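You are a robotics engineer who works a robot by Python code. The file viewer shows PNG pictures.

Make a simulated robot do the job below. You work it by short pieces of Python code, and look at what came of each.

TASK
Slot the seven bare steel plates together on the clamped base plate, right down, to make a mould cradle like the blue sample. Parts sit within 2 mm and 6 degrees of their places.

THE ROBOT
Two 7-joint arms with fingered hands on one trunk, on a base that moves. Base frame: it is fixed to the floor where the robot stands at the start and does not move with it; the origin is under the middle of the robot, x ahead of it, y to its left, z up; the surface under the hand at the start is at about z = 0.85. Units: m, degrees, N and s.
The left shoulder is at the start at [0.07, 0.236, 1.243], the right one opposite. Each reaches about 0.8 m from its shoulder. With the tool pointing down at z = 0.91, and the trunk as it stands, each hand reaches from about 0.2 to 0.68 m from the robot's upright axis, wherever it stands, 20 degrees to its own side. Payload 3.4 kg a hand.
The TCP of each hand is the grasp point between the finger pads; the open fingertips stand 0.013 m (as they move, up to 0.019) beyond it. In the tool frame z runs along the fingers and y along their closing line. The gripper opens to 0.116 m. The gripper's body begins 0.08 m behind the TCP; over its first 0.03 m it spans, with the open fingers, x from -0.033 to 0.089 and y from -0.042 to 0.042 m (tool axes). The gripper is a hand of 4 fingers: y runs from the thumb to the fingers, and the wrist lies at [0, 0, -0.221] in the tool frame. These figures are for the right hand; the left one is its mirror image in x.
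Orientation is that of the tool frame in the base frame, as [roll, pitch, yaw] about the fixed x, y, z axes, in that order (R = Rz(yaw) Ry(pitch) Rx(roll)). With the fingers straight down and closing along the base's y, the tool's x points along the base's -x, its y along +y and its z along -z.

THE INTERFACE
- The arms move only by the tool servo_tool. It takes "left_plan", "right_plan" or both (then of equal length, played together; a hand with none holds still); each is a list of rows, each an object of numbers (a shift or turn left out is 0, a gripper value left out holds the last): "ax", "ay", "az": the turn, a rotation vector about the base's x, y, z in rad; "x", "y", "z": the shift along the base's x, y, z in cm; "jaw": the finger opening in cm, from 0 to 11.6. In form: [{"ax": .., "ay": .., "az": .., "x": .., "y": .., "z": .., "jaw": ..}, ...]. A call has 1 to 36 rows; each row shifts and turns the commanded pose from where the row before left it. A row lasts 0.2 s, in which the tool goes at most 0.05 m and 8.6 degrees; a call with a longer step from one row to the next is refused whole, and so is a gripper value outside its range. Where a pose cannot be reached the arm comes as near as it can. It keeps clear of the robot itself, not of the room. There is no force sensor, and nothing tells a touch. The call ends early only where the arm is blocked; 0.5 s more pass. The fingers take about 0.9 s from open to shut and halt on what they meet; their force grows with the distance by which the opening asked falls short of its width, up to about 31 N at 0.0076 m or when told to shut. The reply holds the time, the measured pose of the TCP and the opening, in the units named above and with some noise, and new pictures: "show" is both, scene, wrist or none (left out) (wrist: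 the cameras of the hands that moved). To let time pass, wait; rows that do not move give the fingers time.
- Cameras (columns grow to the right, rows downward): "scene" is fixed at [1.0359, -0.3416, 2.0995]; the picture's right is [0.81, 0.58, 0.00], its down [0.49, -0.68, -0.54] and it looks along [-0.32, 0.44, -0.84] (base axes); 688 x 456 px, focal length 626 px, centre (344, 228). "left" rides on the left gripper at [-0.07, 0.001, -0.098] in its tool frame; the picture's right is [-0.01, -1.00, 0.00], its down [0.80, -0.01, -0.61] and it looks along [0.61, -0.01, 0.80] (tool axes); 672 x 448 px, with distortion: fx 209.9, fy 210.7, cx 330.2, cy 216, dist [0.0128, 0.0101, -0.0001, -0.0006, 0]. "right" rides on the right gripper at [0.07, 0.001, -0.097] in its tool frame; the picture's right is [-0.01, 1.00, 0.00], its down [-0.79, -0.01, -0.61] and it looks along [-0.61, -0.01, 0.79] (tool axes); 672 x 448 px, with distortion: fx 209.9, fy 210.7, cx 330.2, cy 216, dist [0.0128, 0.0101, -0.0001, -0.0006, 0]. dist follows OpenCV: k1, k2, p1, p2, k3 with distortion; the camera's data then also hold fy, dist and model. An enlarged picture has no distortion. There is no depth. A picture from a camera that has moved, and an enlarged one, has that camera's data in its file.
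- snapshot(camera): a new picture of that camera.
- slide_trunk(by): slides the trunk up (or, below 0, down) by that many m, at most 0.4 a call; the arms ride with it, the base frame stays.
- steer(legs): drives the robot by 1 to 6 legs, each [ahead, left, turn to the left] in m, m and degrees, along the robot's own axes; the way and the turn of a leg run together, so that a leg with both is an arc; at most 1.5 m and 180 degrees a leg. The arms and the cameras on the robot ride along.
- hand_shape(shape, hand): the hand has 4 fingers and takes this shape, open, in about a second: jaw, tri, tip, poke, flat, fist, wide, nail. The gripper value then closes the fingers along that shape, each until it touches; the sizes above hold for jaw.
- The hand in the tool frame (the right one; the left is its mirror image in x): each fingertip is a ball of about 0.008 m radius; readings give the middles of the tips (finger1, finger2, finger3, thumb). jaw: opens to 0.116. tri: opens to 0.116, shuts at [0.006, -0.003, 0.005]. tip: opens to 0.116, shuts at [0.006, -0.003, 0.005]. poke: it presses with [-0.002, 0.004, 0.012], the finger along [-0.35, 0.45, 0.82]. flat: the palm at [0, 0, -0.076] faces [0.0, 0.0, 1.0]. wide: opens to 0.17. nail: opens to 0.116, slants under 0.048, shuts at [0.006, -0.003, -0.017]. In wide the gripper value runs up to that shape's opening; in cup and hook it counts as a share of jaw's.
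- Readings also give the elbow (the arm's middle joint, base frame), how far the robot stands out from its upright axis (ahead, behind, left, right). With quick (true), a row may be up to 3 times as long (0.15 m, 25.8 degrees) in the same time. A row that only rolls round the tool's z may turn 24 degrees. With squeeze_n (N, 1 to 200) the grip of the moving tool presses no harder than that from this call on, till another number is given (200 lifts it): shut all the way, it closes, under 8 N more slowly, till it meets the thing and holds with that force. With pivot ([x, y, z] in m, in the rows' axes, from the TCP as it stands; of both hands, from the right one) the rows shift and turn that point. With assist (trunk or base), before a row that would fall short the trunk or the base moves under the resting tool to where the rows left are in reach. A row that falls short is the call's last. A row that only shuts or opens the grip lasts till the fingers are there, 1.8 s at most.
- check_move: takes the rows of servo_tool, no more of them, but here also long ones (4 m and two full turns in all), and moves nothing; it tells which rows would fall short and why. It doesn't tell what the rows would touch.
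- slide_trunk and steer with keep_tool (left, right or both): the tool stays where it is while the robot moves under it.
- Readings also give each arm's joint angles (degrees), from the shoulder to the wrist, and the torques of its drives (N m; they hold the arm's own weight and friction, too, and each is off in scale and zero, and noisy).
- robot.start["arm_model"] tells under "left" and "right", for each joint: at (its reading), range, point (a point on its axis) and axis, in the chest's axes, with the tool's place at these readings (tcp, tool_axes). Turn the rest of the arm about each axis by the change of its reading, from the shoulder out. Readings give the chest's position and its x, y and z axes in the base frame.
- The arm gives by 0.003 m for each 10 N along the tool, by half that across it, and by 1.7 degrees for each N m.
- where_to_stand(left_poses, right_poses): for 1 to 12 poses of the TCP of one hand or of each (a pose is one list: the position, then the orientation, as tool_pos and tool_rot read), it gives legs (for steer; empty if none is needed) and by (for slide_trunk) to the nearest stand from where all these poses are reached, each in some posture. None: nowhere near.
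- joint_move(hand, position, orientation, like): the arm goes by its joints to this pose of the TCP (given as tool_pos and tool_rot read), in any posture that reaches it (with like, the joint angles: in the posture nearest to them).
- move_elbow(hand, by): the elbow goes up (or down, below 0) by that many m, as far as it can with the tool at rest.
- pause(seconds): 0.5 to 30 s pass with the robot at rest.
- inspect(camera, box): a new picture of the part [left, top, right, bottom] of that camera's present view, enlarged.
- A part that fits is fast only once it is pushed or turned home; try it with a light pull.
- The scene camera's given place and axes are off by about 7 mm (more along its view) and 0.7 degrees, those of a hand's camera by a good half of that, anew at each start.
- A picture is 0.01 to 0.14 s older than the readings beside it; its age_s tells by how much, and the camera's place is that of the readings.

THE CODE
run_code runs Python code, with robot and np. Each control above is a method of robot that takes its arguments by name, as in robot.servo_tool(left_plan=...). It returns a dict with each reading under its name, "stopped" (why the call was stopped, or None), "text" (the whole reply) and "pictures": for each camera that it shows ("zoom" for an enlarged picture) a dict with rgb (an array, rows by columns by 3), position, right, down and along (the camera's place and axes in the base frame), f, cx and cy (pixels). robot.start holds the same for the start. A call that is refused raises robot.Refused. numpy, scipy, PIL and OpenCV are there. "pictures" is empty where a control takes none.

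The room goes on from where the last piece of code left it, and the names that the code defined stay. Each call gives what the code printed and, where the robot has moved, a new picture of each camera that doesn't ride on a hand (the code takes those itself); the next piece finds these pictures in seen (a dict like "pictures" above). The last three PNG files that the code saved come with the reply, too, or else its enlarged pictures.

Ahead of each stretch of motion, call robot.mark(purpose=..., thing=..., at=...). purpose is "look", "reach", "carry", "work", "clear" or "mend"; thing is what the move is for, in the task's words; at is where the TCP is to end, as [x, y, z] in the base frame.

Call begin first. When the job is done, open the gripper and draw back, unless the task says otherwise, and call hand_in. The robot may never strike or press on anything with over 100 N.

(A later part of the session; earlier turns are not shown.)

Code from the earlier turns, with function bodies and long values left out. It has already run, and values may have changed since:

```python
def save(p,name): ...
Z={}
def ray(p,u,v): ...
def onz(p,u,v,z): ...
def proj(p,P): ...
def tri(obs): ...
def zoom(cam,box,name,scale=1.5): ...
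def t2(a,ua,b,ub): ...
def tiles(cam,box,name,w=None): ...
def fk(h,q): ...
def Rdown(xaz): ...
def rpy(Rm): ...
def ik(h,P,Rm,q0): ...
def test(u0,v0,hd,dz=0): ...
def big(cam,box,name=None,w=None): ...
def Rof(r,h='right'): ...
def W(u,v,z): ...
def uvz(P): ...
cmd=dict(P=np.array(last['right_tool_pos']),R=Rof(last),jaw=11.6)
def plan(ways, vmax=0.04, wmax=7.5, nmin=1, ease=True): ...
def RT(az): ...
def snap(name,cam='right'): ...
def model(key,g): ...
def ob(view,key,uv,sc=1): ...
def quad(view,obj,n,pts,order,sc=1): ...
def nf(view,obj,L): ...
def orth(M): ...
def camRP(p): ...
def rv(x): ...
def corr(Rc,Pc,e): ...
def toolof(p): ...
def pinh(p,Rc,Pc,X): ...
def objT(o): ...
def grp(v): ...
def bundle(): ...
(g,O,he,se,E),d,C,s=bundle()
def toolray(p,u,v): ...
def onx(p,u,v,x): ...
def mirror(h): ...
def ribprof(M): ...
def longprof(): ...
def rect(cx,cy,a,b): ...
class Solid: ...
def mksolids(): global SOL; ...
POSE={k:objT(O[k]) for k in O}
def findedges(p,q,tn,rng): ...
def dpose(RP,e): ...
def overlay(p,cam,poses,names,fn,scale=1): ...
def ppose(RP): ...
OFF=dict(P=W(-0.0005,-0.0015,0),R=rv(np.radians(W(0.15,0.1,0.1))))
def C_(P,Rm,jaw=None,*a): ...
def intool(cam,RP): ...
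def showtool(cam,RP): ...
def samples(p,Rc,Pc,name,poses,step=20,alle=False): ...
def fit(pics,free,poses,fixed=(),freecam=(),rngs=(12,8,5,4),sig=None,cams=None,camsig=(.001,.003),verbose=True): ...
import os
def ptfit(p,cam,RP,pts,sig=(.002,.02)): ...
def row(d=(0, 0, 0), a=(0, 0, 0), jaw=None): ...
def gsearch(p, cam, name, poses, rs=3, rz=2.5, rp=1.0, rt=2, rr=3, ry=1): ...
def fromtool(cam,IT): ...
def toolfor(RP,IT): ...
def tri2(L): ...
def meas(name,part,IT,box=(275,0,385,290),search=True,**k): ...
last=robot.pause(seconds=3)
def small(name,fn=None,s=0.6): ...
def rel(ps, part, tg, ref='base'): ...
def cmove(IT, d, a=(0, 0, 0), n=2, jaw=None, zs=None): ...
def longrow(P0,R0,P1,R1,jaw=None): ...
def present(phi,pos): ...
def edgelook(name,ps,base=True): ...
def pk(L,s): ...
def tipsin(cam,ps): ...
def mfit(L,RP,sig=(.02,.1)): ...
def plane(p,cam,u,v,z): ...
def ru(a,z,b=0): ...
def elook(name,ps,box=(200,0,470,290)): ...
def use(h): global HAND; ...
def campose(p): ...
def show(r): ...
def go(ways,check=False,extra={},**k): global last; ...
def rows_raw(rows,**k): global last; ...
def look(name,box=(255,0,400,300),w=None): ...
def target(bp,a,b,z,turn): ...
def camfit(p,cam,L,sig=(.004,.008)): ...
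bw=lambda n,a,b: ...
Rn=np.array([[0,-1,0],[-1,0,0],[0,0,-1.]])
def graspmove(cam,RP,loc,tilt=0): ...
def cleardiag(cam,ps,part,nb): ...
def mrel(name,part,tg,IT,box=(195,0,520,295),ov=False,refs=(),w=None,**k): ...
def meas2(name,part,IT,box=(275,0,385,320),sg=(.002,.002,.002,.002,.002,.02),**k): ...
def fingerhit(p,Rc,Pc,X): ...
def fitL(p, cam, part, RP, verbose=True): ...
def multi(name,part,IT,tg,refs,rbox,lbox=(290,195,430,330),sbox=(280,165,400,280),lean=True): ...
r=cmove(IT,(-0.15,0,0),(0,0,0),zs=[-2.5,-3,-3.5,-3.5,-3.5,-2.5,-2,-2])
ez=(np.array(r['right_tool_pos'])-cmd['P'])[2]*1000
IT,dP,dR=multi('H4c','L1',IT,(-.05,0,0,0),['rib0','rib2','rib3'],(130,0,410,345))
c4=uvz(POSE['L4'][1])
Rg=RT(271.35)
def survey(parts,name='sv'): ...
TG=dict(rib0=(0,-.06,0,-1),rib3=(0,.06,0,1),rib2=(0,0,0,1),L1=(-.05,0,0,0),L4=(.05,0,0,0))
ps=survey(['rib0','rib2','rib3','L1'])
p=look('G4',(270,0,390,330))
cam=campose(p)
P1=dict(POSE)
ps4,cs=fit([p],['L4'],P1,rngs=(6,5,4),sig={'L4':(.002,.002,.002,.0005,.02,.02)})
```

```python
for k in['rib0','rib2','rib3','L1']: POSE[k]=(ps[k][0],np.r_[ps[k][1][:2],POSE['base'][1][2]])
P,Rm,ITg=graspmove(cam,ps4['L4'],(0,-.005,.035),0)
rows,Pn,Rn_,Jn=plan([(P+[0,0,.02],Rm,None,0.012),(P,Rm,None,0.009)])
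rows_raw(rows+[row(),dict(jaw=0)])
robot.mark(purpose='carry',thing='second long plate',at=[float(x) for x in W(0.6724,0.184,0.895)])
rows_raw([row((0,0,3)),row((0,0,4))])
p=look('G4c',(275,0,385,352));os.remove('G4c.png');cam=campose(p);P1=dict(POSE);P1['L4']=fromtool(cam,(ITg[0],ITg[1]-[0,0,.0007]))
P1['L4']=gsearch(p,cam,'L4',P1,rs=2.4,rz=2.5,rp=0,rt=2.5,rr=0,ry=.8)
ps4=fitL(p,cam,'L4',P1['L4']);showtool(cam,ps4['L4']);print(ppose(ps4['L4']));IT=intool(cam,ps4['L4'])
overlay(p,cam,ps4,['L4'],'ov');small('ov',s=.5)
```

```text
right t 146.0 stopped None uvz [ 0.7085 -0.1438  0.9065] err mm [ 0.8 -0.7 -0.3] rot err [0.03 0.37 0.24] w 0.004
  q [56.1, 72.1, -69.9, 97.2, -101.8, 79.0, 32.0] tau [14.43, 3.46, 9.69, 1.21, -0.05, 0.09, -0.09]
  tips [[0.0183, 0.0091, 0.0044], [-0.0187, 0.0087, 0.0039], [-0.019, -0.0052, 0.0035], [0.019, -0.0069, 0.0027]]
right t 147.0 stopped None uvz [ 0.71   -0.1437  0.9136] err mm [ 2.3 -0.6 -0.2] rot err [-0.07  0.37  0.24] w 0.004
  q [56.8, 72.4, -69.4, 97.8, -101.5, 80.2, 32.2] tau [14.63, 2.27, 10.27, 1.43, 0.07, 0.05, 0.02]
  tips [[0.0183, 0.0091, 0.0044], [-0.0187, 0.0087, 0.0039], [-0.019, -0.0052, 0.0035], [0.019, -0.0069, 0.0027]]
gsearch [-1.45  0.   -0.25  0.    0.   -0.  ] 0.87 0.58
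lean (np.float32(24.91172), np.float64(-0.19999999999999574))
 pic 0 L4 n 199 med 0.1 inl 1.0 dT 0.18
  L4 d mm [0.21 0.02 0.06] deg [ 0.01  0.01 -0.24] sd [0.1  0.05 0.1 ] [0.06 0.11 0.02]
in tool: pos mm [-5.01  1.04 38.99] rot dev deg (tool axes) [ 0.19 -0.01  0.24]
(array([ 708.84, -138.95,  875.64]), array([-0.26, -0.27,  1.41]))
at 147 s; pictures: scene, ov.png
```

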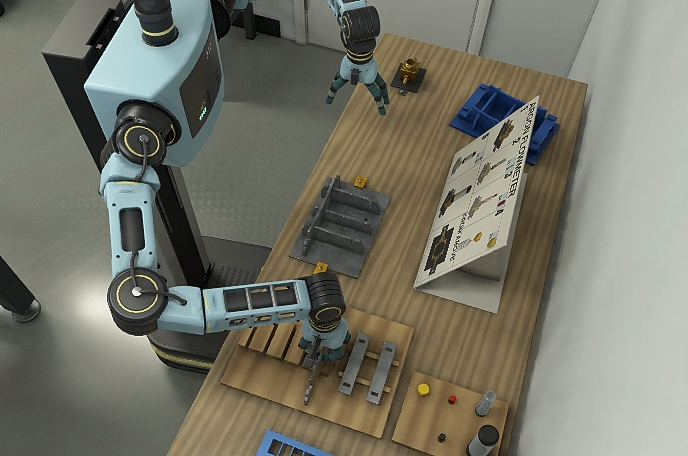

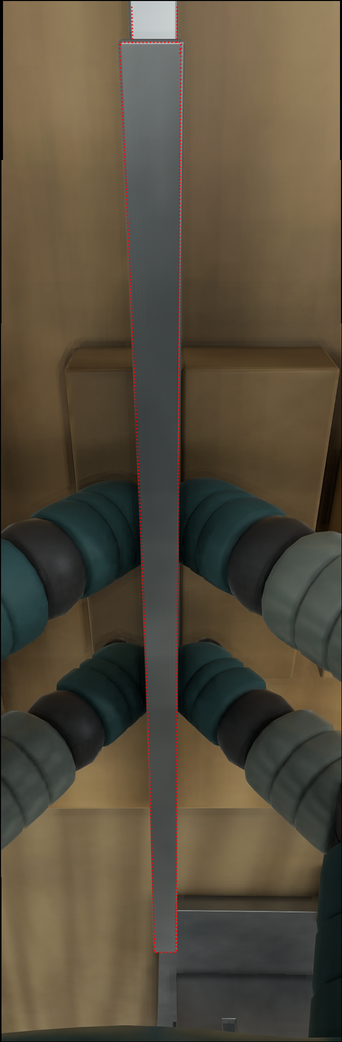

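```python
Ph,Rh=toolfor(target(POSE['base'],.050,0,.055,0),IT);print(uvz(Ph))
OFF['P']=W(0.0018,-0.001,0.0);OFF['R']=rv(np.radians(W(-0.3,0.2,0.3)))
Pa,Ra=toolfor((POSE['L4'][0],W(0.708,-0.132,0.893)),IT);Pb,Rb_=toolfor((POSE['base'][0],W(0.694,-0.025,0.927)),IT)
ways=[C_(Pa,Ra,None,0.01),C_(Pb,Rb_,None,0.017),C_(Ph+W(0,-.012,.015),Rh,None,0.02),C_(Ph,Rh,None,0.007)]
go(ways,wmax=5,check=True);go(ways,wmax=5)
IT,dP,dR=multi('H5','L4',IT,TG['L4'],['rib0','rib2','rib3','L1'],(240,0,520,345))
```

```text
[0.6736 0.1835 0.9508]
23 every row is in reach
right t 152.7 stopped None uvz [0.6725 0.1843 0.9512] err mm [ 0.7 -0.2  0.4] rot err [0.11 0.31 0.43] w 0.0041
  q [67.4, 25.2, -74.8, 93.8, -109.9, 95.7, 73.9] tau [17.7, -1.08, 8.88, 2.76, -0.05, 0.03, -0.05]
  tips [[0.0183, 0.0091, 0.0044], [-0.0187, 0.0087, 0.0039], [-0.0189, -0.0065, 0.0036], [0.019, -0.0069, 0.0027]]
gsearch [ 0.2 -0.   0.   0.   0.   0.2] 0.92 0.77
lean (np.float32(8.622199), np.float64(-0.5999999999999961))
hand camera alone:
REL L4 pos [-0.36  1.36 54.64] rot [ 0.54 -0.51  0.15]
in tool: pos mm [-4.85  0.24 38.81] rot dev deg (tool axes) [0.77 0.33 0.08]
REL L4 pos [-0.13  1.13 54.74] rot [ 0.14 -0.54  0.12]
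at 153 s; pictures: scene, ov.png, ov2.png, ov3.png
```

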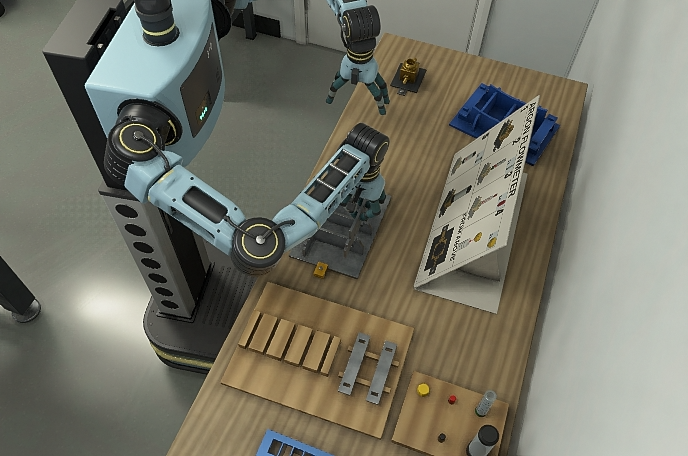

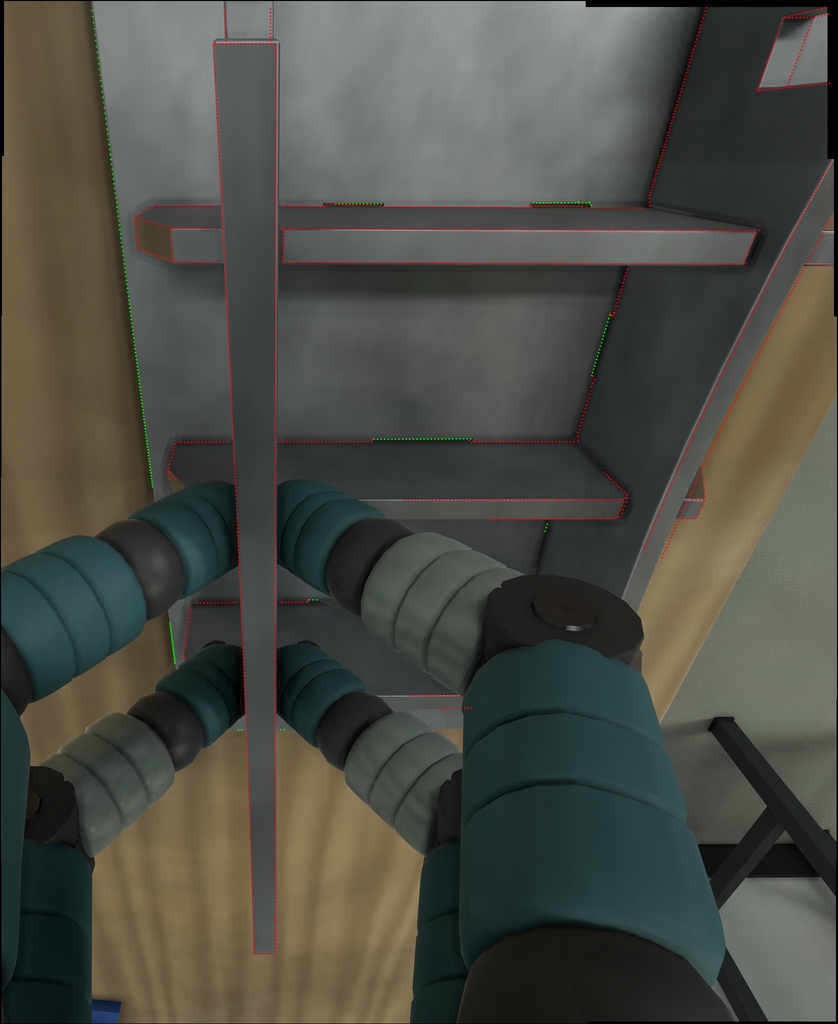

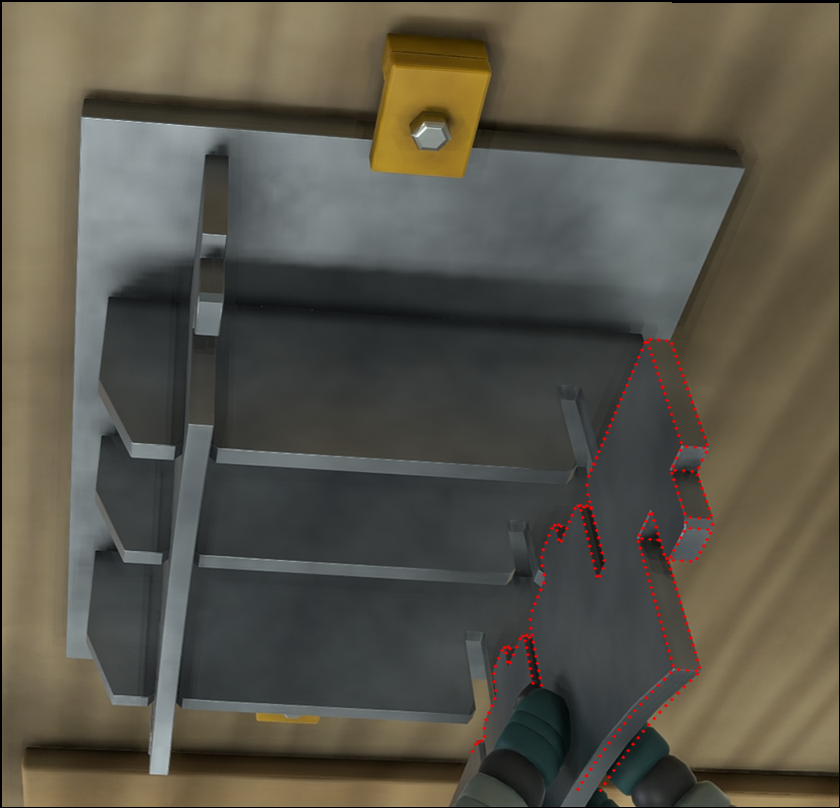

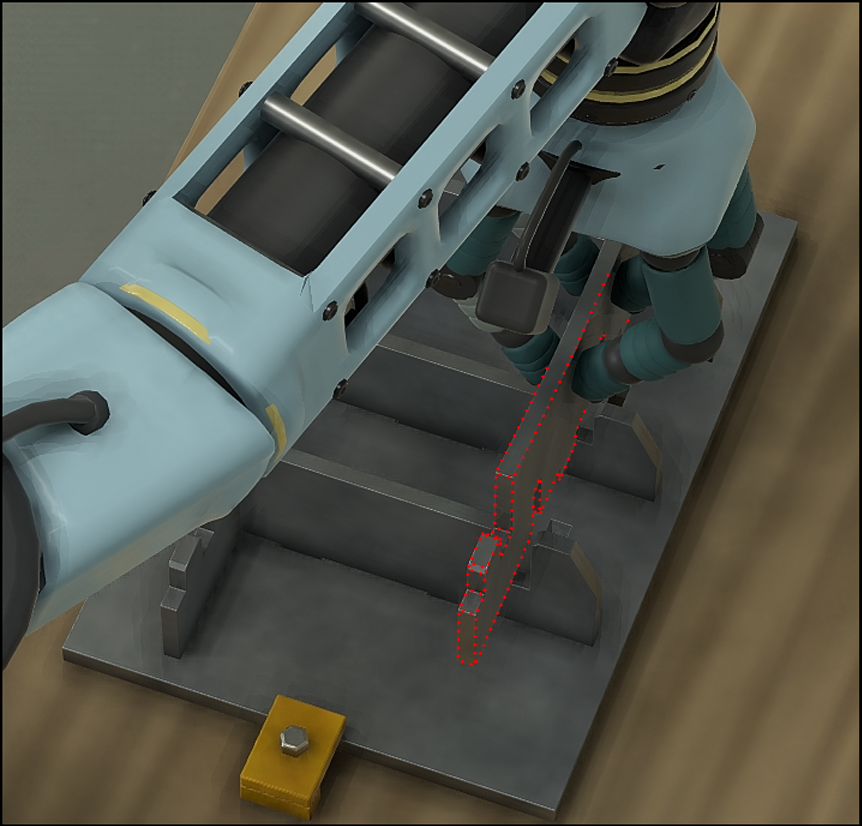

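```python
cmove(IT,(0.1,-1.0,0),(0,0.25,-0.05),zs=[0,-2.5,-3,-3.5,-4,-4,-4,-4,-3])
IT,dP,dR=multi('H5b','L4',IT,TG['L4'],['rib0','rib2','rib3','L1'],(240,0,520,345));os.remove('ov.png');os.remove('ov3.png')
```

```text
right t 154.8 stopped None uvz [0.6734 0.1831 0.9251] err mm [ 1.4 -0.4  2.4] rot err [0.12 0.06 0.48] w 0.004
  q [65.2, 25.0, -76.6, 92.0, -112.1, 92.7, 72.9] tau [18.17, -1.65, 9.33, 2.11, 0.03, -0.05, -0.05]
  tips [[0.0192, 0.0078, 0.0027], [-0.0183, 0.0078, 0.0036], [-0.0189, -0.0065, 0.0036], [0.0191, -0.0069, 0.0029]]
gsearch [ 0.05 -0.    0.    0.    0.    0.2 ] 0.98 0.73
lean (np.float32(8.260886), np.float64(0.20000000000000462))
hand camera alone:
REL L4 pos [ 0.25  0.05 27.85] rot [ 0.2  -0.09  0.25]
in tool: pos mm [-4.43  0.04 39.86] rot dev deg (tool axes) [ 0.76  0.67 -0.01]
REL L4 pos [ 0.68 -0.37 26.69] rot [-0.17 -0.35  0.2 ]
at 155 s; pictures: scene, ov2.png
```

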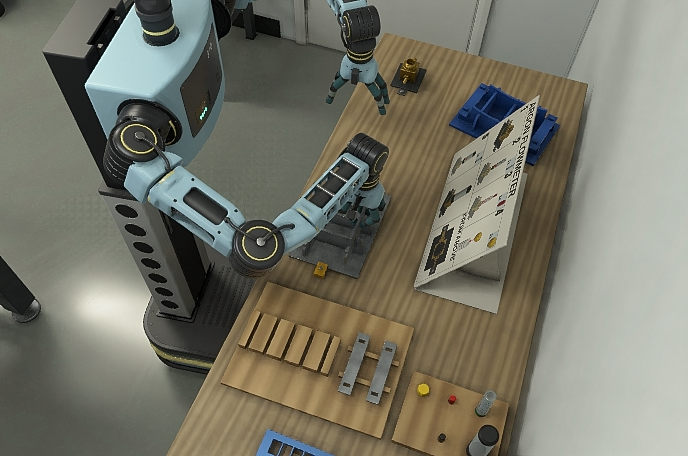

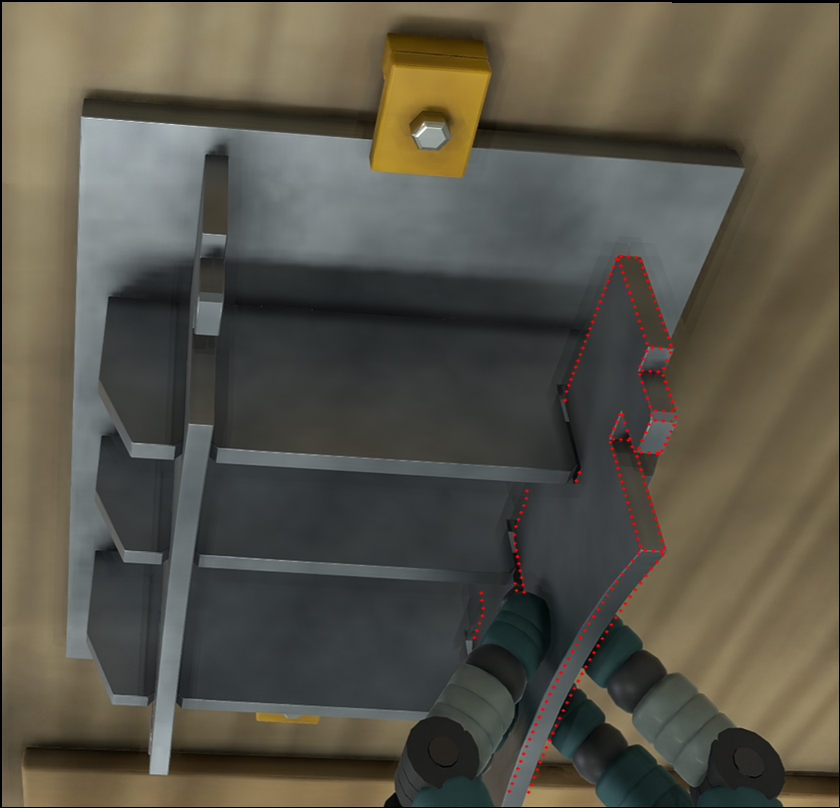

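```python
robot.mark(purpose='work',thing='second long plate',at=[float(x) for x in W(0.673,0.184,0.895)])
r=cmove(IT,(-0.45,0.15,0),(0,0,0),zs=[-1.5,-2.5,-3,-3.5,-3.5,-3,-2.5,-2,-1.5])
ez=(np.array(r['right_tool_pos'])-cmd['P'])[2]*1000
if ez<3 and r['right_joint torques'][0]>16:
    cmove(IT,(0,0,0),(0,0,0),zs=[-2.3,-2.3,-1.9])
IT,dP,dR=multi('H5c','L4',(IT[0],np.r_[IT[1][:2],.0388]),TG['L4'],['rib0','rib2','rib3','L1'],(240,0,520,345));os.remove('ov.png')
```

```text
right t 156.9 stopped None uvz [0.6724 0.182  0.9009] err mm [ 0.8 -1.6  1.2] rot err [0.12 0.06 0.48] w 0.004
  q [63.4, 24.7, -77.9, 90.4, -113.8, 90.1, 72.2] tau [17.59, -2.15, 8.63, 2.29, -0.11, -0.07, -0.03]
  tips [[0.0192, 0.0078, 0.0027], [-0.0198, 0.0084, 0.0029], [-0.0189, -0.0065, 0.0036], [0.0191, -0.0069, 0.0029]]
right t 157.8 stopped None uvz [0.6732 0.1833 0.8971] err mm [ 1.6 -0.4  3.9] rot err [0.12 0.06 0.48] w 0.004
  q [63.0, 24.5, -78.2, 90.0, -114.1, 89.5, 72.0] tau [15.67, -1.28, 6.33, 2.77, 0.04, 0.16, -0.03]
  tips [[0.0192, 0.0078, 0.0027], [-0.0198, 0.0084, 0.0029], [-0.0189, -0.0065, 0.0036], [0.0191, -0.0069, 0.0029]]
gsearch [0.05 0.2  0.5  0.   0.   0.  ] 0.98 0.73
lean (np.float32(10.424209), np.float64(1.0000000000000053))
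hand camera alone:
REL L4 pos [-0.72  0.09  0.93] rot [-0.22  0.42  0.04]
in tool: pos mm [-4.81  0.77 38.9 ] rot dev deg (tool axes) [-0.17  0.39  0.1 ]
REL L4 pos [-0.64  0.32  0.16] rot [0.06 0.45 0.01]
at 158 s; pictures: scene, ov2.png, ov3.png
```

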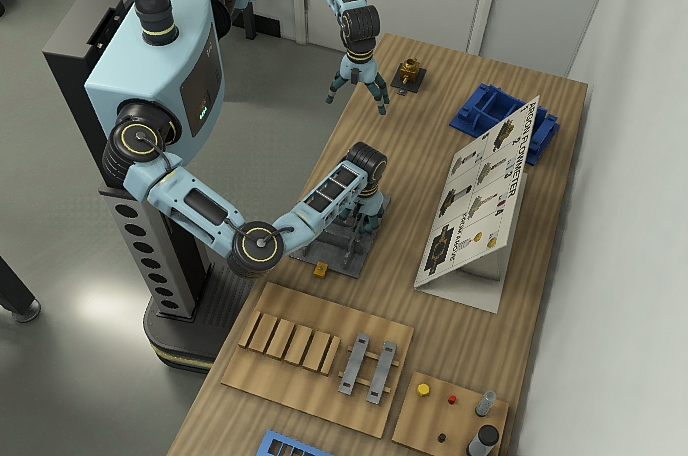

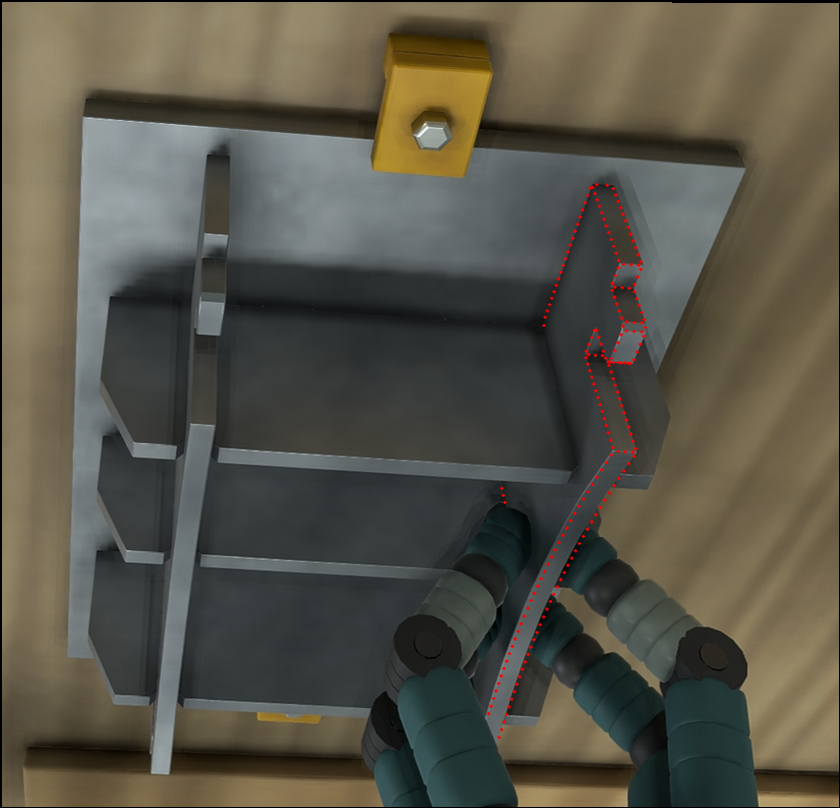

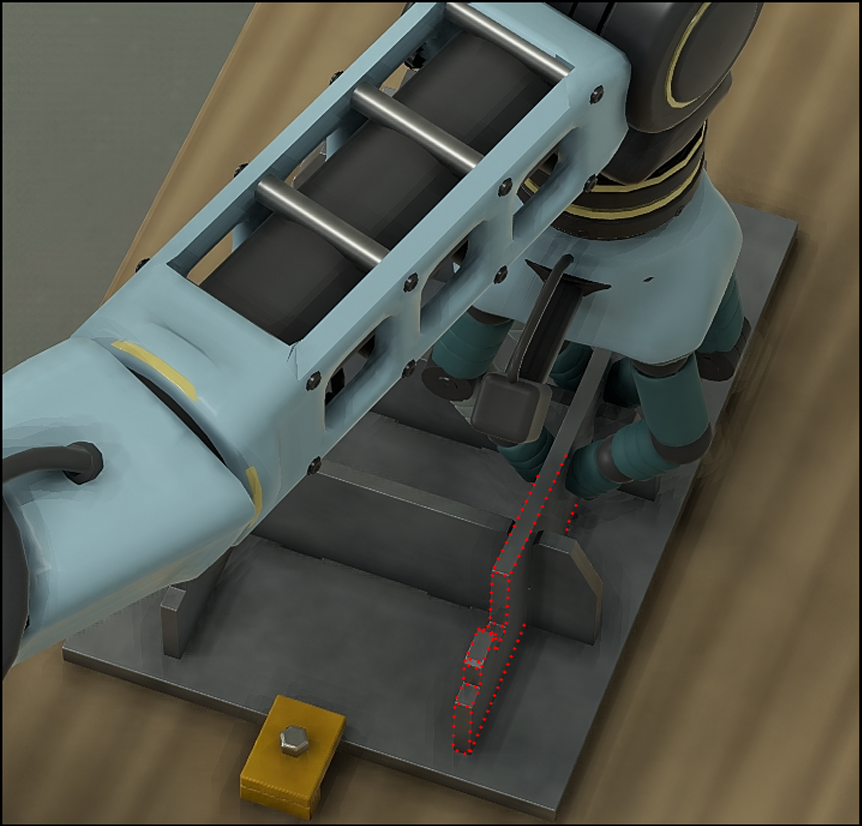

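```python
robot.mark(purpose='clear',thing='second long plate',at=[float(x) for x in W(0.673,0.184,0.94)])
rows_raw([row(jaw=0.9),row((0,0,2),jaw=1.7),row((0,0,5)),row((0,0,15)),row((0,0,25))])
POSE['L4']=target(POSE['base'],*TG['L4'])
OFF['P']=W(0.0015,-0.001,0.0005);OFF['R']=rv(np.radians(W(0.0,0.25,0.1)))
cs0=uvz(POSE['st0'][1]);Rg=RT(271.4)
robot.mark(purpose='reach',thing='first flat strap plate',at=[float(x) for x in W(cs0[0],cs0[1],0.876)])
go([C_(W(0.695,0.13,0.965),RT(270.3),None),C_(W(cs0[0]-.005,cs0[1]+.04,0.935),Rg,3.8,0.04),C_(W(cs0[0],cs0[1],0.90),Rg,None,0.02)])
ps=survey(['rib0','rib2','rib3','L1','L4']);os.remove('ov2.png')
for k in['rib0','rib2','rib3','L1','L4']: POSE[k]=(ps[k][0],np.r_[ps[k][1][:2],POSE['base'][1][2]])
p=look('G5',(200,0,430,290),w=120);cam=campose(p);P1=dict(POSE)
ps5,cs=fit([p],['st0'],P1,rngs=(30,20,10,6,4),sig={'st0':(.002,.002,.002,.003,.003,.02)});showtool(cam,ps5['st0']);print(ppose(ps5['st0']))
overlay(p,cam,ps5,['st0'],'ov');os.remove('G5.png');small('ov',s=.7)
```

```text
right t 159.8 stopped None uvz [0.6737 0.1832 0.9425] err mm [ 2.1 -0.4  2.3] rot err [ 0.12 -0.04  0.38] w 0.0165
  q [66.6, 25.3, -75.5, 93.2, -110.6, 94.5, 73.4] tau [16.91, -1.5, 7.81, 1.7, 0.03, 0.18, -0.1]
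  tips [[0.0191, 0.0166, 0.0053], [-0.0189, 0.0169, 0.0052], [-0.0185, -0.0171, 0.0043], [0.0184, -0.0178, 0.0043]]
right t 163.3 stopped None uvz [ 0.7708 -0.1356  0.8998] err mm [0.  0.5 0.3] rot err [-0.2   0.45 -0.1 ] w 0.0366
  q [60.4, 58.9, -69.4, 78.0, -103.7, 82.1, 25.4] tau [14.07, 2.63, 6.99, 1.56, -0.06, 0.11, -0.01]
  tips [[0.0199, 0.0268, 0.0045], [-0.0197, 0.0272, 0.0047], [-0.0191, -0.0276, 0.0051], [0.0188, -0.027, 0.005]]
REL rib0 pos [-0.15  0.3   0.19] rot [ 0.11 -0.02 -0.2 ]
REL rib2 pos [ 0.08  0.48 -0.15] rot [ 0.42 -0.   -0.19]
REL rib3 pos [0.03 0.26 0.18] rot [-0.02  0.03 -0.19]
REL L1 pos [-0.35  0.6   0.4 ] rot [ 0.08  0.12 -0.02]
REL L4 pos [-0.27  0.42  0.37] rot [-0.01  0.01 -0.01]
 pic 0 st0 n 166 med 0.4 inl 0.89 dT 0.0
  st0 d mm [-1.54  0.11  1.96] deg [-0.06 -0.01  0.05] sd [0.01 0.02 0.11] [0.08 0.08 0.02]
in tool: pos mm [-0.4  -0.12 23.87] rot dev deg (tool axes) [ 0.07 -0.17 -0.23]
(array([ 770.71, -137.02,  876.92]), array([-0.07, -0.01,  1.46]))
at 163 s; pictures: scene, ov3.png, ov.png
```

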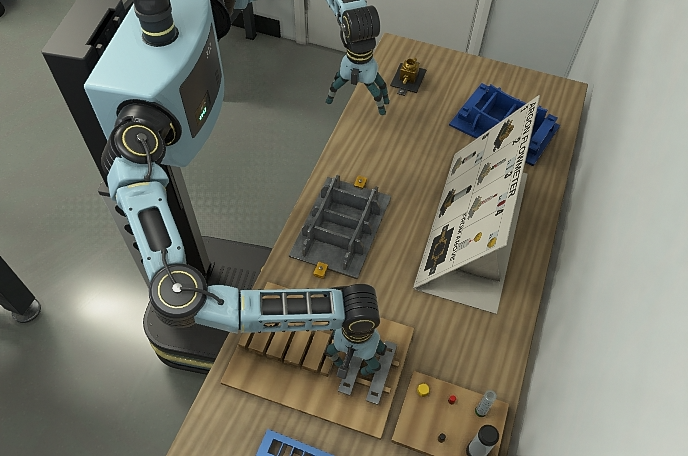

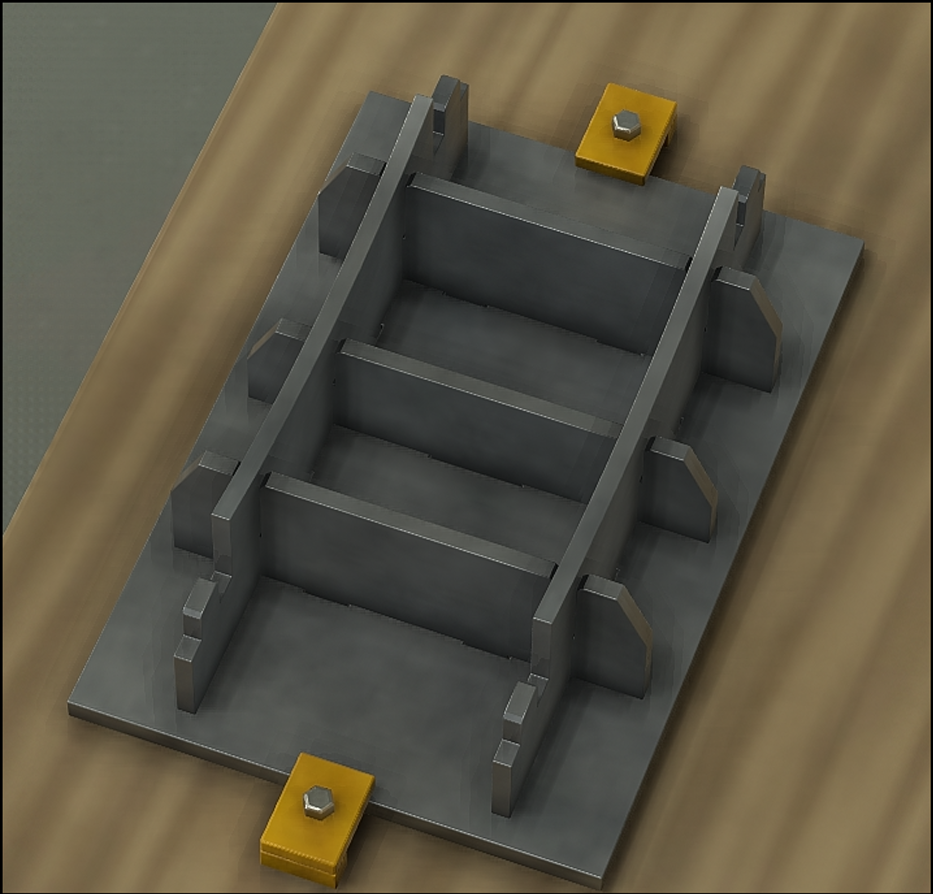

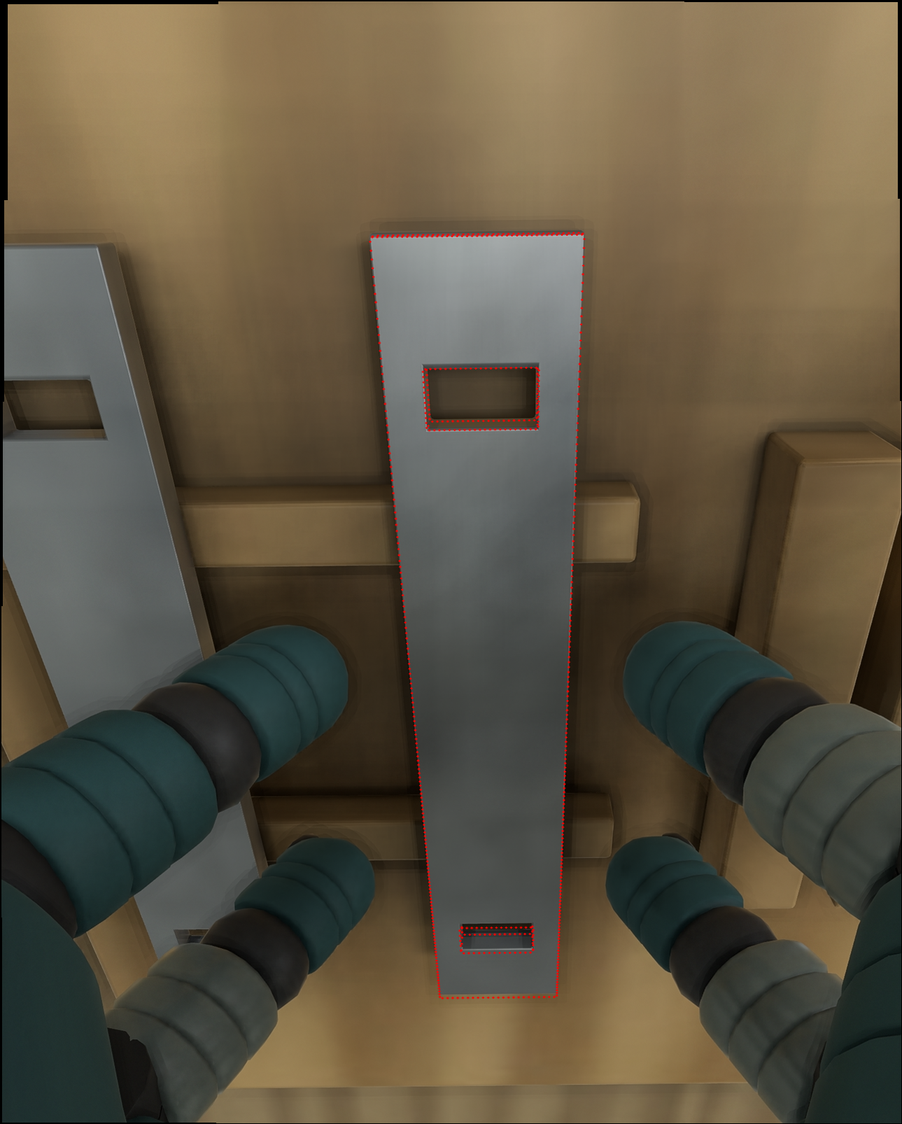

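```python
g.update(sw=.0129,sl=.0679,hv=.050,hl=.00365,hw=.0076);mksolids()
pts=pk([((g['sw'],-g['sl'],0),(370,235)),((-g['sw'],-g['sl'],0),(585,232.5)),((g['sw'],g['sl'],0),(440,997)),((-g['sw'],g['sl'],0),(557,995)),
 ((g['hw'],-.05-g['hl'],0),(423,364.5)),((-g['hw'],-.05-g['hl'],0),(539,363)),((-g['hw'],-.05+g['hl'],0),(539,430)),((g['hw'],-.05+g['hl'],0),(426,431)),
 ((g['hw'],.05-g['hl'],0),(461,923)),((-g['hw'],.05-g['hl'],0),(533,922)),((-g['hw'],.05+g['hl'],0),(533,949)),((g['hw'],.05+g['hl'],0),(462,950))],.7)
P1=dict(POSE);P1['st0']=ptfit(p,cam,POSE['st0'],pts,sig=(.003,.005));showtool(cam,P1['st0'])
ps5,cs=fit([p],['st0'],P1,rngs=(5,4),sig={'st0':(.002,.002,.002,.003,.003,.02)});showtool(cam,ps5['st0']);print(ppose(ps5['st0']))
Ro,Po=ps5['st0']
def onlocal(p,cam,RP,u,v,z):
    d=RP[0].T@cam[0]@np.array([(u-.5-p['cx'])/p['f'],(v-.5-p['cy'])/p['f'],1]);o=RP[0].T@(cam[1]-RP[1]);return ((o+d*(z-o[2])/d[2])*1000).round(1)
for uv in[(300,502),(300,566),(300,822),(300,860)]: print(onlocal(p,cam,ps5['st0'],uv[0]/.7,uv[1]/.7,-.006))
print([onlocal(p,cam,ps5['st0'],300/.7,485/.7,z) for z in(-.014,-.016,-.018)],[onlocal(p,cam,ps5['st0'],300/.7,795/.7,z) for z in(-.014,-.016,-.018)])
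print(onlocal(p,cam,ps5['st0'],105/.7,245/.7,0),[onlocal(p,cam,ps5['st0'],120/.7,245/.7,z) for z in(-.005,-.006)])
```

```text
ptfit res [ 0.2 -1.5 -0.8 -1.9  0.2 -1.9  0.4 -0.8 -0.   4.9  0.2  5.  -0.6 -3.6  1.4 -3.  -2.1  1.7  1.3  2.   0.9 -0.4 -1.2 -0.7] d [-1.543  -0.0797  0.9975] [ 0.177  -0.046   0.0759]
in tool: pos mm [-0.22 -0.11 24.84] rot dev deg (tool axes) [ 0.12 -0.41 -0.26]
 pic 0 st0 n 166 med 0.59 inl 1.0 dT 0.0
  st0 d mm [ 0.03  0.26 -0.19] deg [-0.14 -0.02 -0.01] sd [0.02 0.03 0.08] [0.06 0.08 0.02]
in tool: pos mm [-0.48 -0.15 25.02] rot dev deg (tool axes) [ 0.13 -0.27 -0.24]
(array([ 770.73, -136.95,  875.76]), array([ 0.03, -0.06,  1.46]))
[ 27.9 -35.5  -6. ]
[ 29.5 -25.8  -6. ]
[37.8 24.3 -6. ]
[39.4 33.8 -6. ]
[array([ 29.4, -35.9, -14. ]), array([ 29.9, -35.4, -16. ]), array([ 30.4, -34.9, -18. ])] [array([ 39.2,  23.5, -14. ]), array([ 39.9,  24.9, -16. ]), array([ 40.5,  26.2, -18. ])]
[ 45.1 -67.4   0. ] [array([ 45.2, -67.2,  -5. ]), array([ 45.5, -67.2,  -6. ])]
at 163 s; pictures: none, as the robot has not moved
```

```python
Rs,Ps_=ps5['st0']
Pa,Rm,_=graspmove(cam,ps5['st0'],(.0291,.068+.008+.004+.019,-.003),0)
sy=Rs[:,1].copy();sy[2]=0
robot.mark(purpose='work',thing='both flat strap plates',at=[float(x) for x in Pa-sy*.0265])
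ways=[(Pa+[0,0,.02]-sy*.004,Rm,4.25,0.03),(Pa,Rm,None,0.008),(Pa-sy*.0265,Rm,None,0.006)]
go(ways,check=True);go(ways)
q=big('scene',[325,325,415,410],'S_st');q['read']=last
P1=dict(POSE)
for k in('st0','st1'): P1[k]=(POSE[k][0],POSE[k][1]-sy*.022)
ps,cs=fit([q],['st0','st1'],P1,rngs=(20,12,6,4),sig={k:(.003,.003,.0002,.001,.001,.05) for k in('st0','st1')})
for k in('st0','st1'): print(ppose(ps[k]));
overlay(q,cs[0],ps,['st0','st1'],'S_st',1.3)
```

```text
12 every row is in reach
right t 166.9 stopped None uvz [ 0.8005 -0.0626  0.8785] err mm [ 2.4 -0.1  2.4] rot err [-0.37  0.17  0.26] w 0.0416
  q [63.2, 45.4, -73.1, 68.6, -106.5, 80.4, 29.3] tau [16.14, 1.7, 6.48, 1.36, -0.25, 0.21, 0.05]
  tips [[0.0189, 0.0301, 0.0055], [-0.019, 0.0292, 0.0046], [-0.0187, -0.029, 0.0041], [0.0188, -0.0287, 0.0048]]
 pic 0 st0 n 50 med 0.29 inl 1.0 dT 0.0
 pic 0 st1 n 49 med 0.45 inl 1.0 dT 0.0
  st0 d mm [-0.25  0.83  0.01] deg [0.   0.   0.33] sd [0.07 0.11 0.1 ] [0.03 0.03 0.09]
  st1 d mm [-0.08  0.32  0.01] deg [ 0.    0.   -0.73] sd [0.07 0.13 0.1 ] [0.03 0.03 0.1 ]
(array([ 772.56, -158.29,  874.96]), array([-0.01,  0.  ,  1.73]))
(array([ 831.63, -156.61,  874.82]), array([ 0.  , -0.  ,  0.67]))
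at 167 s; pictures: scene, S_st.png
```

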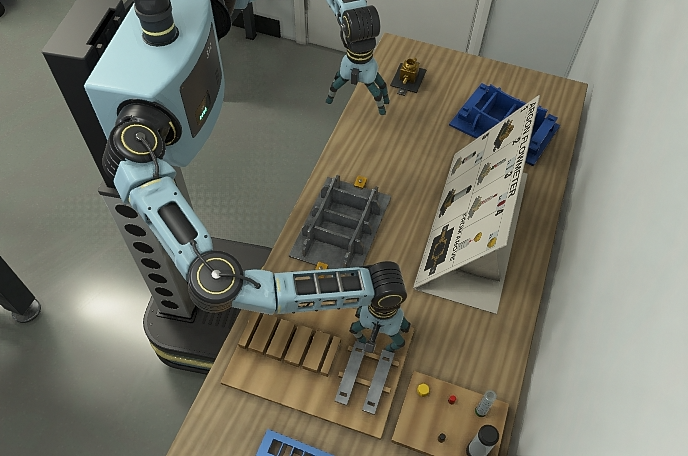

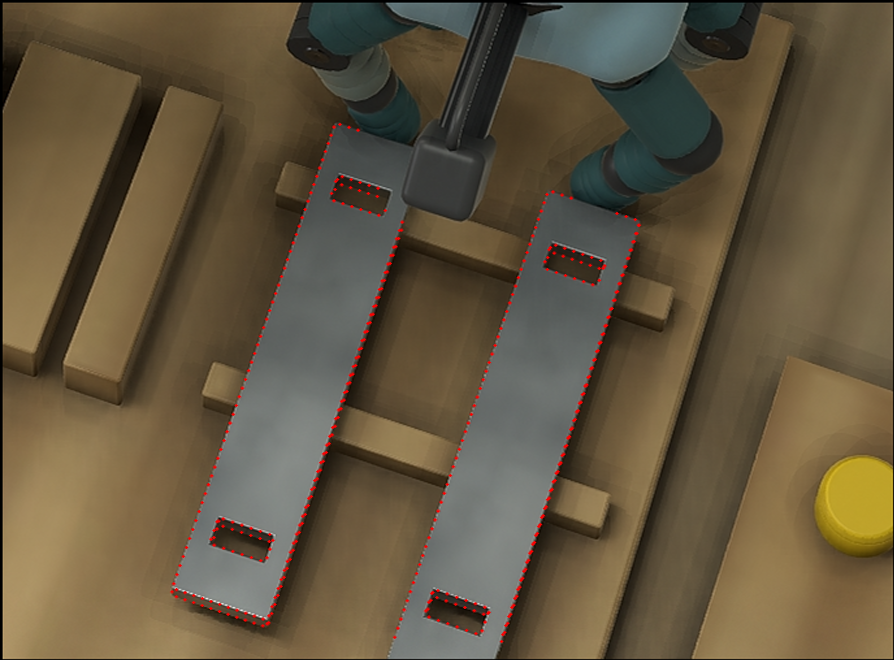

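```python
dst=ps['st0'][1]-POSE['st0'][1];POSE['st0']=ps['st0'];POSE['st1']=ps['st1']
Pg=Pa+Rs@np.array([-.0291,-.099-.0055,-.0015])+np.r_[dst[:2],0];Rm=rv([0,0,np.radians(.1)])@Rm
robot.mark(purpose='reach',thing='first flat strap plate',at=[float(x) for x in Pg])
P=cmd['P']
go([(P+sy*.003+[0,0,.004],cmd['R'],None,0.005),(P+[0,0,.022],cmd['R'],None,0.016),(Pg+[0,0,.024]+sy*.006,Rm,3.7,0.03),(Pg+[0,0,.004],Rm,None,0.01)])
def stlook(name,part,IT,box=(245,0,420,300),rngs=(30,20,10,6,4),sg=(.002,.002,.002,.004,.004,.02)):
    p=look(name,box);os.remove(name+'.png');cam=campose(p);P1=dict(POSE);P1[part]=fromtool(cam,IT)
    ps,cs=fit([p],[part],P1,rngs=rngs,sig={part:sg});showtool(cam,ps[part]);print(ppose(ps[part]));cleardiag(cam,ps,part,None)
    overlay(p,cam,ps,[part],'ov');small('ov',s=.55);return intool(cam,ps[part]),cam,ps
IT,cam,ps=stlook('G5b','st0',(Rn,np.array([-.0055,0,.004])))
```

```text
right t 169.2 stopped None uvz [ 0.7707 -0.1629  0.8794] err mm [-0.6 -0.5  0.9] rot err [0.22 0.49 0.16] w 0.037
  q [59.0, 59.9, -70.8, 73.5, -101.9, 77.8, 19.8] tau [13.87, 2.44, 6.97, 1.38, -0.08, -0.01, -0.09]
  tips [[0.0186, 0.0263, 0.0052], [-0.019, 0.0265, 0.0054], [-0.0194, -0.0254, 0.0053], [0.0184, -0.0272, 0.0045]]
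 pic 0 st0 n 187 med 0.59 inl 0.99 dT 0.0
  st0 d mm [0.07 0.47 0.74] deg [-0.41 -0.06  0.33] sd [0.02 0.03 0.07] [0.06 0.11 0.02]
in tool: pos mm [-5.97 -0.08  3.27] rot dev deg (tool axes) [ 0.04  0.41 -0.33]
(array([ 771.03, -157.32,  875.11]), array([-0.03, -0.07,  2.01]))
tip in part [-26.5 -24.4  -2.1]
tip in part [-26.5  13.2  -2. ]
tip in part [25.4 13.3 -2. ]
tip in part [ 27.  -24.5  -1.4]
at 169 s; pictures: scene, ov.png
```

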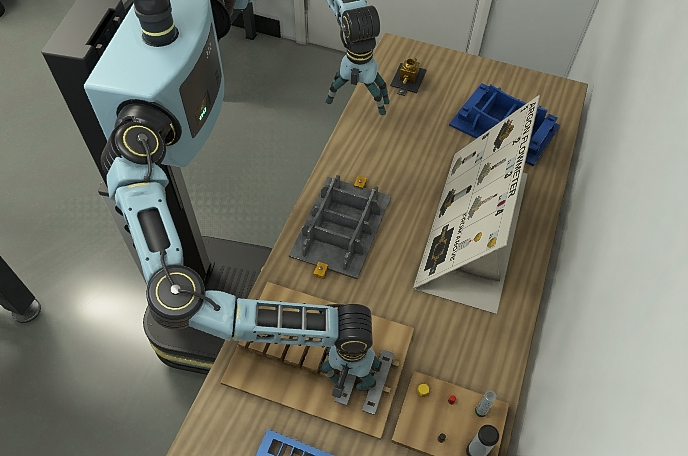

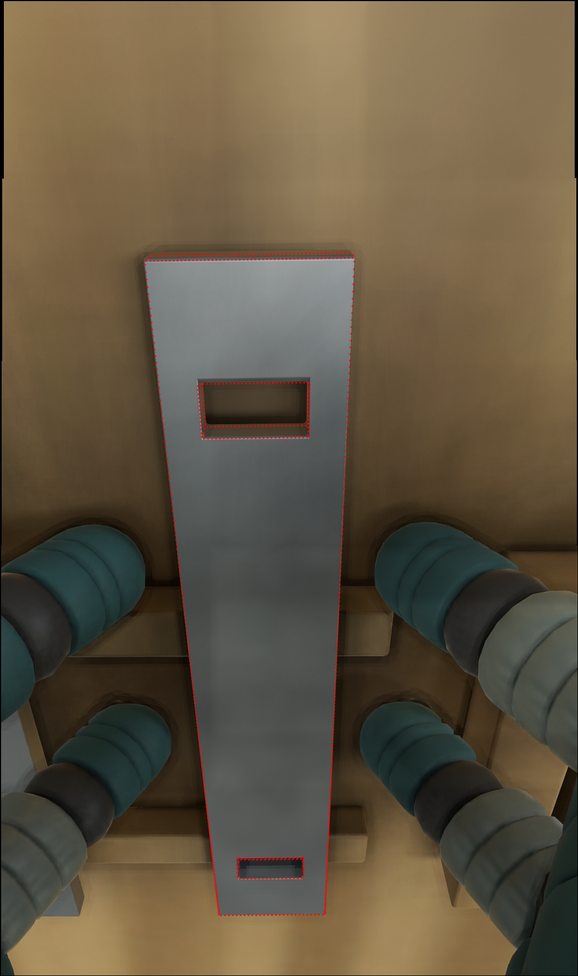

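```python
rows_raw([row((0,0,-2.4),(0,0,0.2),jaw=3.2),row(),row(),dict(jaw=0)])
if last['right_gripper_width']<0.025:
    robot.mark(purpose='carry',thing='first flat strap plate',at=[float(x) for x in W(0.628,0.29,0.902)])
    rows_raw([row((0,0,2)),row((0,0,3)),row((0,0,3))])
IT,cam,ps=stlook('G5c','st0',(Rn,np.array([-.006,0,.0005])),rngs=(16,10,6,4),sg=(.002,.002,.002,.02,.02,.02))
```

```text
right t 170.6 stopped None uvz [ 0.7714 -0.1633  0.8779] err mm [ 0.1 -0.9  1.8] rot err [ 0.12  0.48 -0.04] w 0.0244
  q [58.8, 59.8, -70.9, 73.5, -102.0, 77.5, 19.8] tau [14.79, 2.35, 7.22, 1.56, -0.05, 0.03, 0.06]
  tips [[0.019, 0.0175, 0.0038], [-0.0188, 0.0182, 0.0041], [-0.0187, -0.0169, 0.0043], [0.0186, -0.0164, 0.0029]]
right t 172.5 stopped None uvz [ 0.7711 -0.1626  0.8846] err mm [-0.2 -0.2  0.5] rot err [ 0.12  0.48 -0.04] w 0.0244
  q [59.5, 60.4, -70.6, 74.6, -101.9, 78.6, 20.3] tau [15.41, 2.96, 7.33, 1.55, -0.02, 0.06, -0.05]
  tips [[0.019, 0.0175, 0.0038], [-0.0188, 0.0182, 0.0041], [-0.0187, -0.0169, 0.0043], [0.0186, -0.0164, 0.0029]]
 pic 0 st0 n 168 med 0.54 inl 0.94 dT 0.0
  st0 d mm [-0.01 -0.23  0.28] deg [-0.83 -0.88  0.39] sd [0.02 0.02 0.07] [0.11 0.29 0.02]
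in tool: pos mm [-5.78  0.02  0.22] rot dev deg (tool axes) [ 0.85  0.85 -0.4 ]
(array([ 771.35, -156.79,  884.85]), array([-0.48, -0.92,  2.03]))
tip in part [-17.7 -24.6  -3.7]
tip in part [-18.1  13.2  -3.4]
tip in part [16.9 12.9 -4.1]
tip in part [ 16.2 -24.4  -3.3]
at 172 s; pictures: scene, ov.png
```

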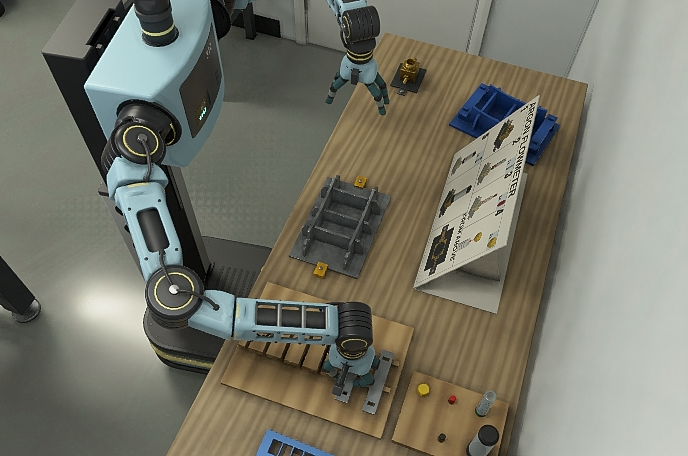

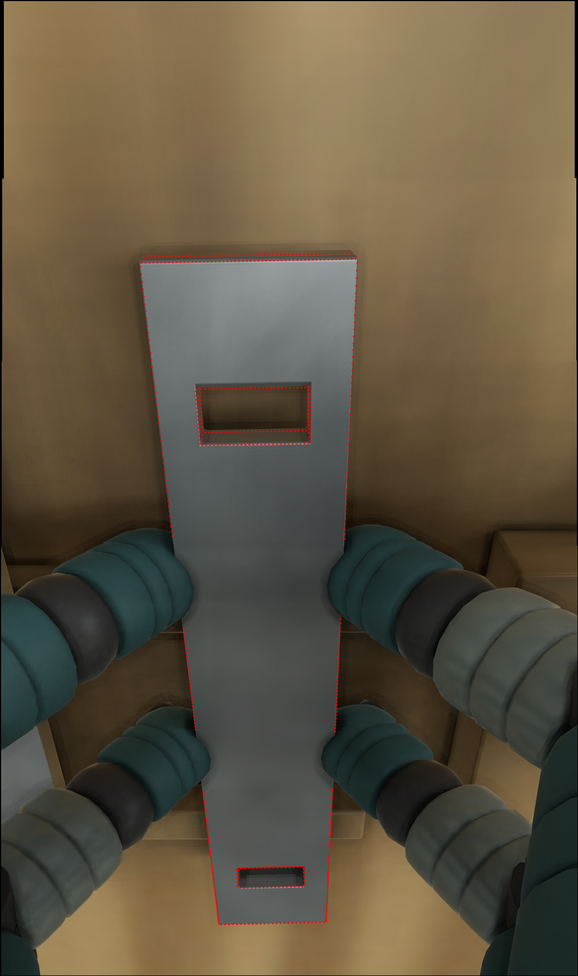

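```python
TG['st0']=(0,.101,.0357,1);TG['st1']=(0,-.101,.0357,1)
Ph,Rh=toolfor(target(POSE['base'],-.0003,.1018,.054,1),IT);print(uvz(Ph))
OFF['P']=W(0.0005,-0.0003,0.0005);OFF['R']=rv(np.radians(W(-0.3,0.1,0.2)))
ways=[(cmd['P']+W(-.003,.012,.028),cmd['R'],None,0.013),C_(W(0.70,0.06,0.945),RT(308),None,0.023),C_(Ph+W(0,.003,.034),Rh,None,0.023),C_(Ph+W(0,.001,.008),Rh,None,0.011),C_(Ph,Rh,None,0.005)]
go(ways,wmax=5,check=True);go(ways,wmax=5)
def smulti(name,part,IT,refs,rbox,lbox=(290,195,430,330),sbox=(280,165,400,280)):
    p=look(name,rbox);os.remove(name+'.png');c0=campose(p);P1=dict(POSE);P1[part]=fromtool(c0,IT)
    cam=fit([p],[],P1,fixed=['base']+refs,freecam=[0],rngs=(30,16,8,4),camsig=(.002,.003),verbose=False)[1][0]
    P1[part]=fromtool(cam,IT)
    P1,cs=fit([p],[part],P1,fixed=['base']+refs,freecam=[0],cams=[cam],rngs=(10,6,4),camsig=(.001,.002),sig={part:(.001,.01)},verbose=False);cam=cs[0]
    print('hand camera alone:');rel(P1,part,TG[part])
    l=big('left',list(lbox));l['read']=last;s_=big('scene',list(sbox));s_['read']=last
    cl=fit([l],[],P1,fixed=['base']+refs,freecam=[0],rngs=(25,14,8,4),camsig=(.002,.004),verbose=False)[1][0]
    cs_=fit([s_],[],P1,fixed=['base']+refs,freecam=[0],rngs=(8,5,4),camsig=(.001,.0005),verbose=False)[1][0]
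    ps,cs=fit([p,l,s_],[part,'L1','L4'],P1,fixed=[k for k in ['base']+refs if k[0]!='L'],freecam=[0,1,2],cams=[cam,cl,cs_],rngs=(7,5,4),camsig=(.001,.002),sig={part:(.002,.01),'L1':(.0004,.0004,.0001,.001,.01,.003),'L4':(.0004,.0004,.0001,.001,.01,.003)},verbose=False)
    showtool(cs[0],ps[part]);dP,dR=rel(ps,part,TG[part]);sg=np.sign(TG[part][1]);e=[]
    for k in('L1','L4'):
        X=ps[k][0]@np.array([0,sg*.101,g['ht']])+ps[k][1];Y=ps[part][0].T@(X-ps[part][1]);Y[1]-=np.sign(Y[1])*.05
        e.append(-ps['base'][0].T@ps[part][0]@Y*1000);print(' hole minus tab',k,e[-1].round(2))
    overlay(p,cs[0],ps,['base',part]+refs,'ov');small('ov',s=.5);overlay(l,cs[1],ps,[part],'ov2');overlay(s_,cs[2],ps,[part],'ov3',1.2)
    Z[name+'all']=(p,l,s_,ps,cs)
    return intool(cs[0],ps[part]),np.array(e),dR
REF=['rib0','rib2','rib3','L1','L4']
IT,e,dR=smulti('H6','st0',IT,REF,(245,0,560,300))
```

```text
[0.628  0.2904 0.9109]
28 every row is in reach
right t 179.2 stopped None uvz [0.6288 0.2906 0.9113] err mm [ 1.3 -0.   0.9] rot err [-0.14  0.04  0.17] w 0.0246
  q [70.1, 5.2, -85.8, 78.9, -109.2, 89.1, -7.0] tau [16.99, -2.3, 7.18, 2.26, 0.12, 0.11, -0.06]
  tips [[0.0191, 0.0176, 0.0031], [-0.0188, 0.0182, 0.0041], [-0.0187, -0.0169, 0.0043], [0.0192, -0.0179, 0.003]]
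hand camera alone:
REL st0 pos [ 0.78  1.43 17.29] rot [-0.19  0.22  0.16]
in tool: pos mm [-5.49 -0.28  0.01] rot dev deg (tool axes) [ 0.8   0.85 -0.68]
REL st0 pos [ 0.9   1.48 17.6 ] rot [-0.24  0.1   0.16]
 hole minus tab L1 [ 1.12  0.66 10.44]
 hole minus tab L4 [ 1.19  1.17 10.37]
at 179 s; pictures: scene, ov.png, ov2.png, ov3.png
```

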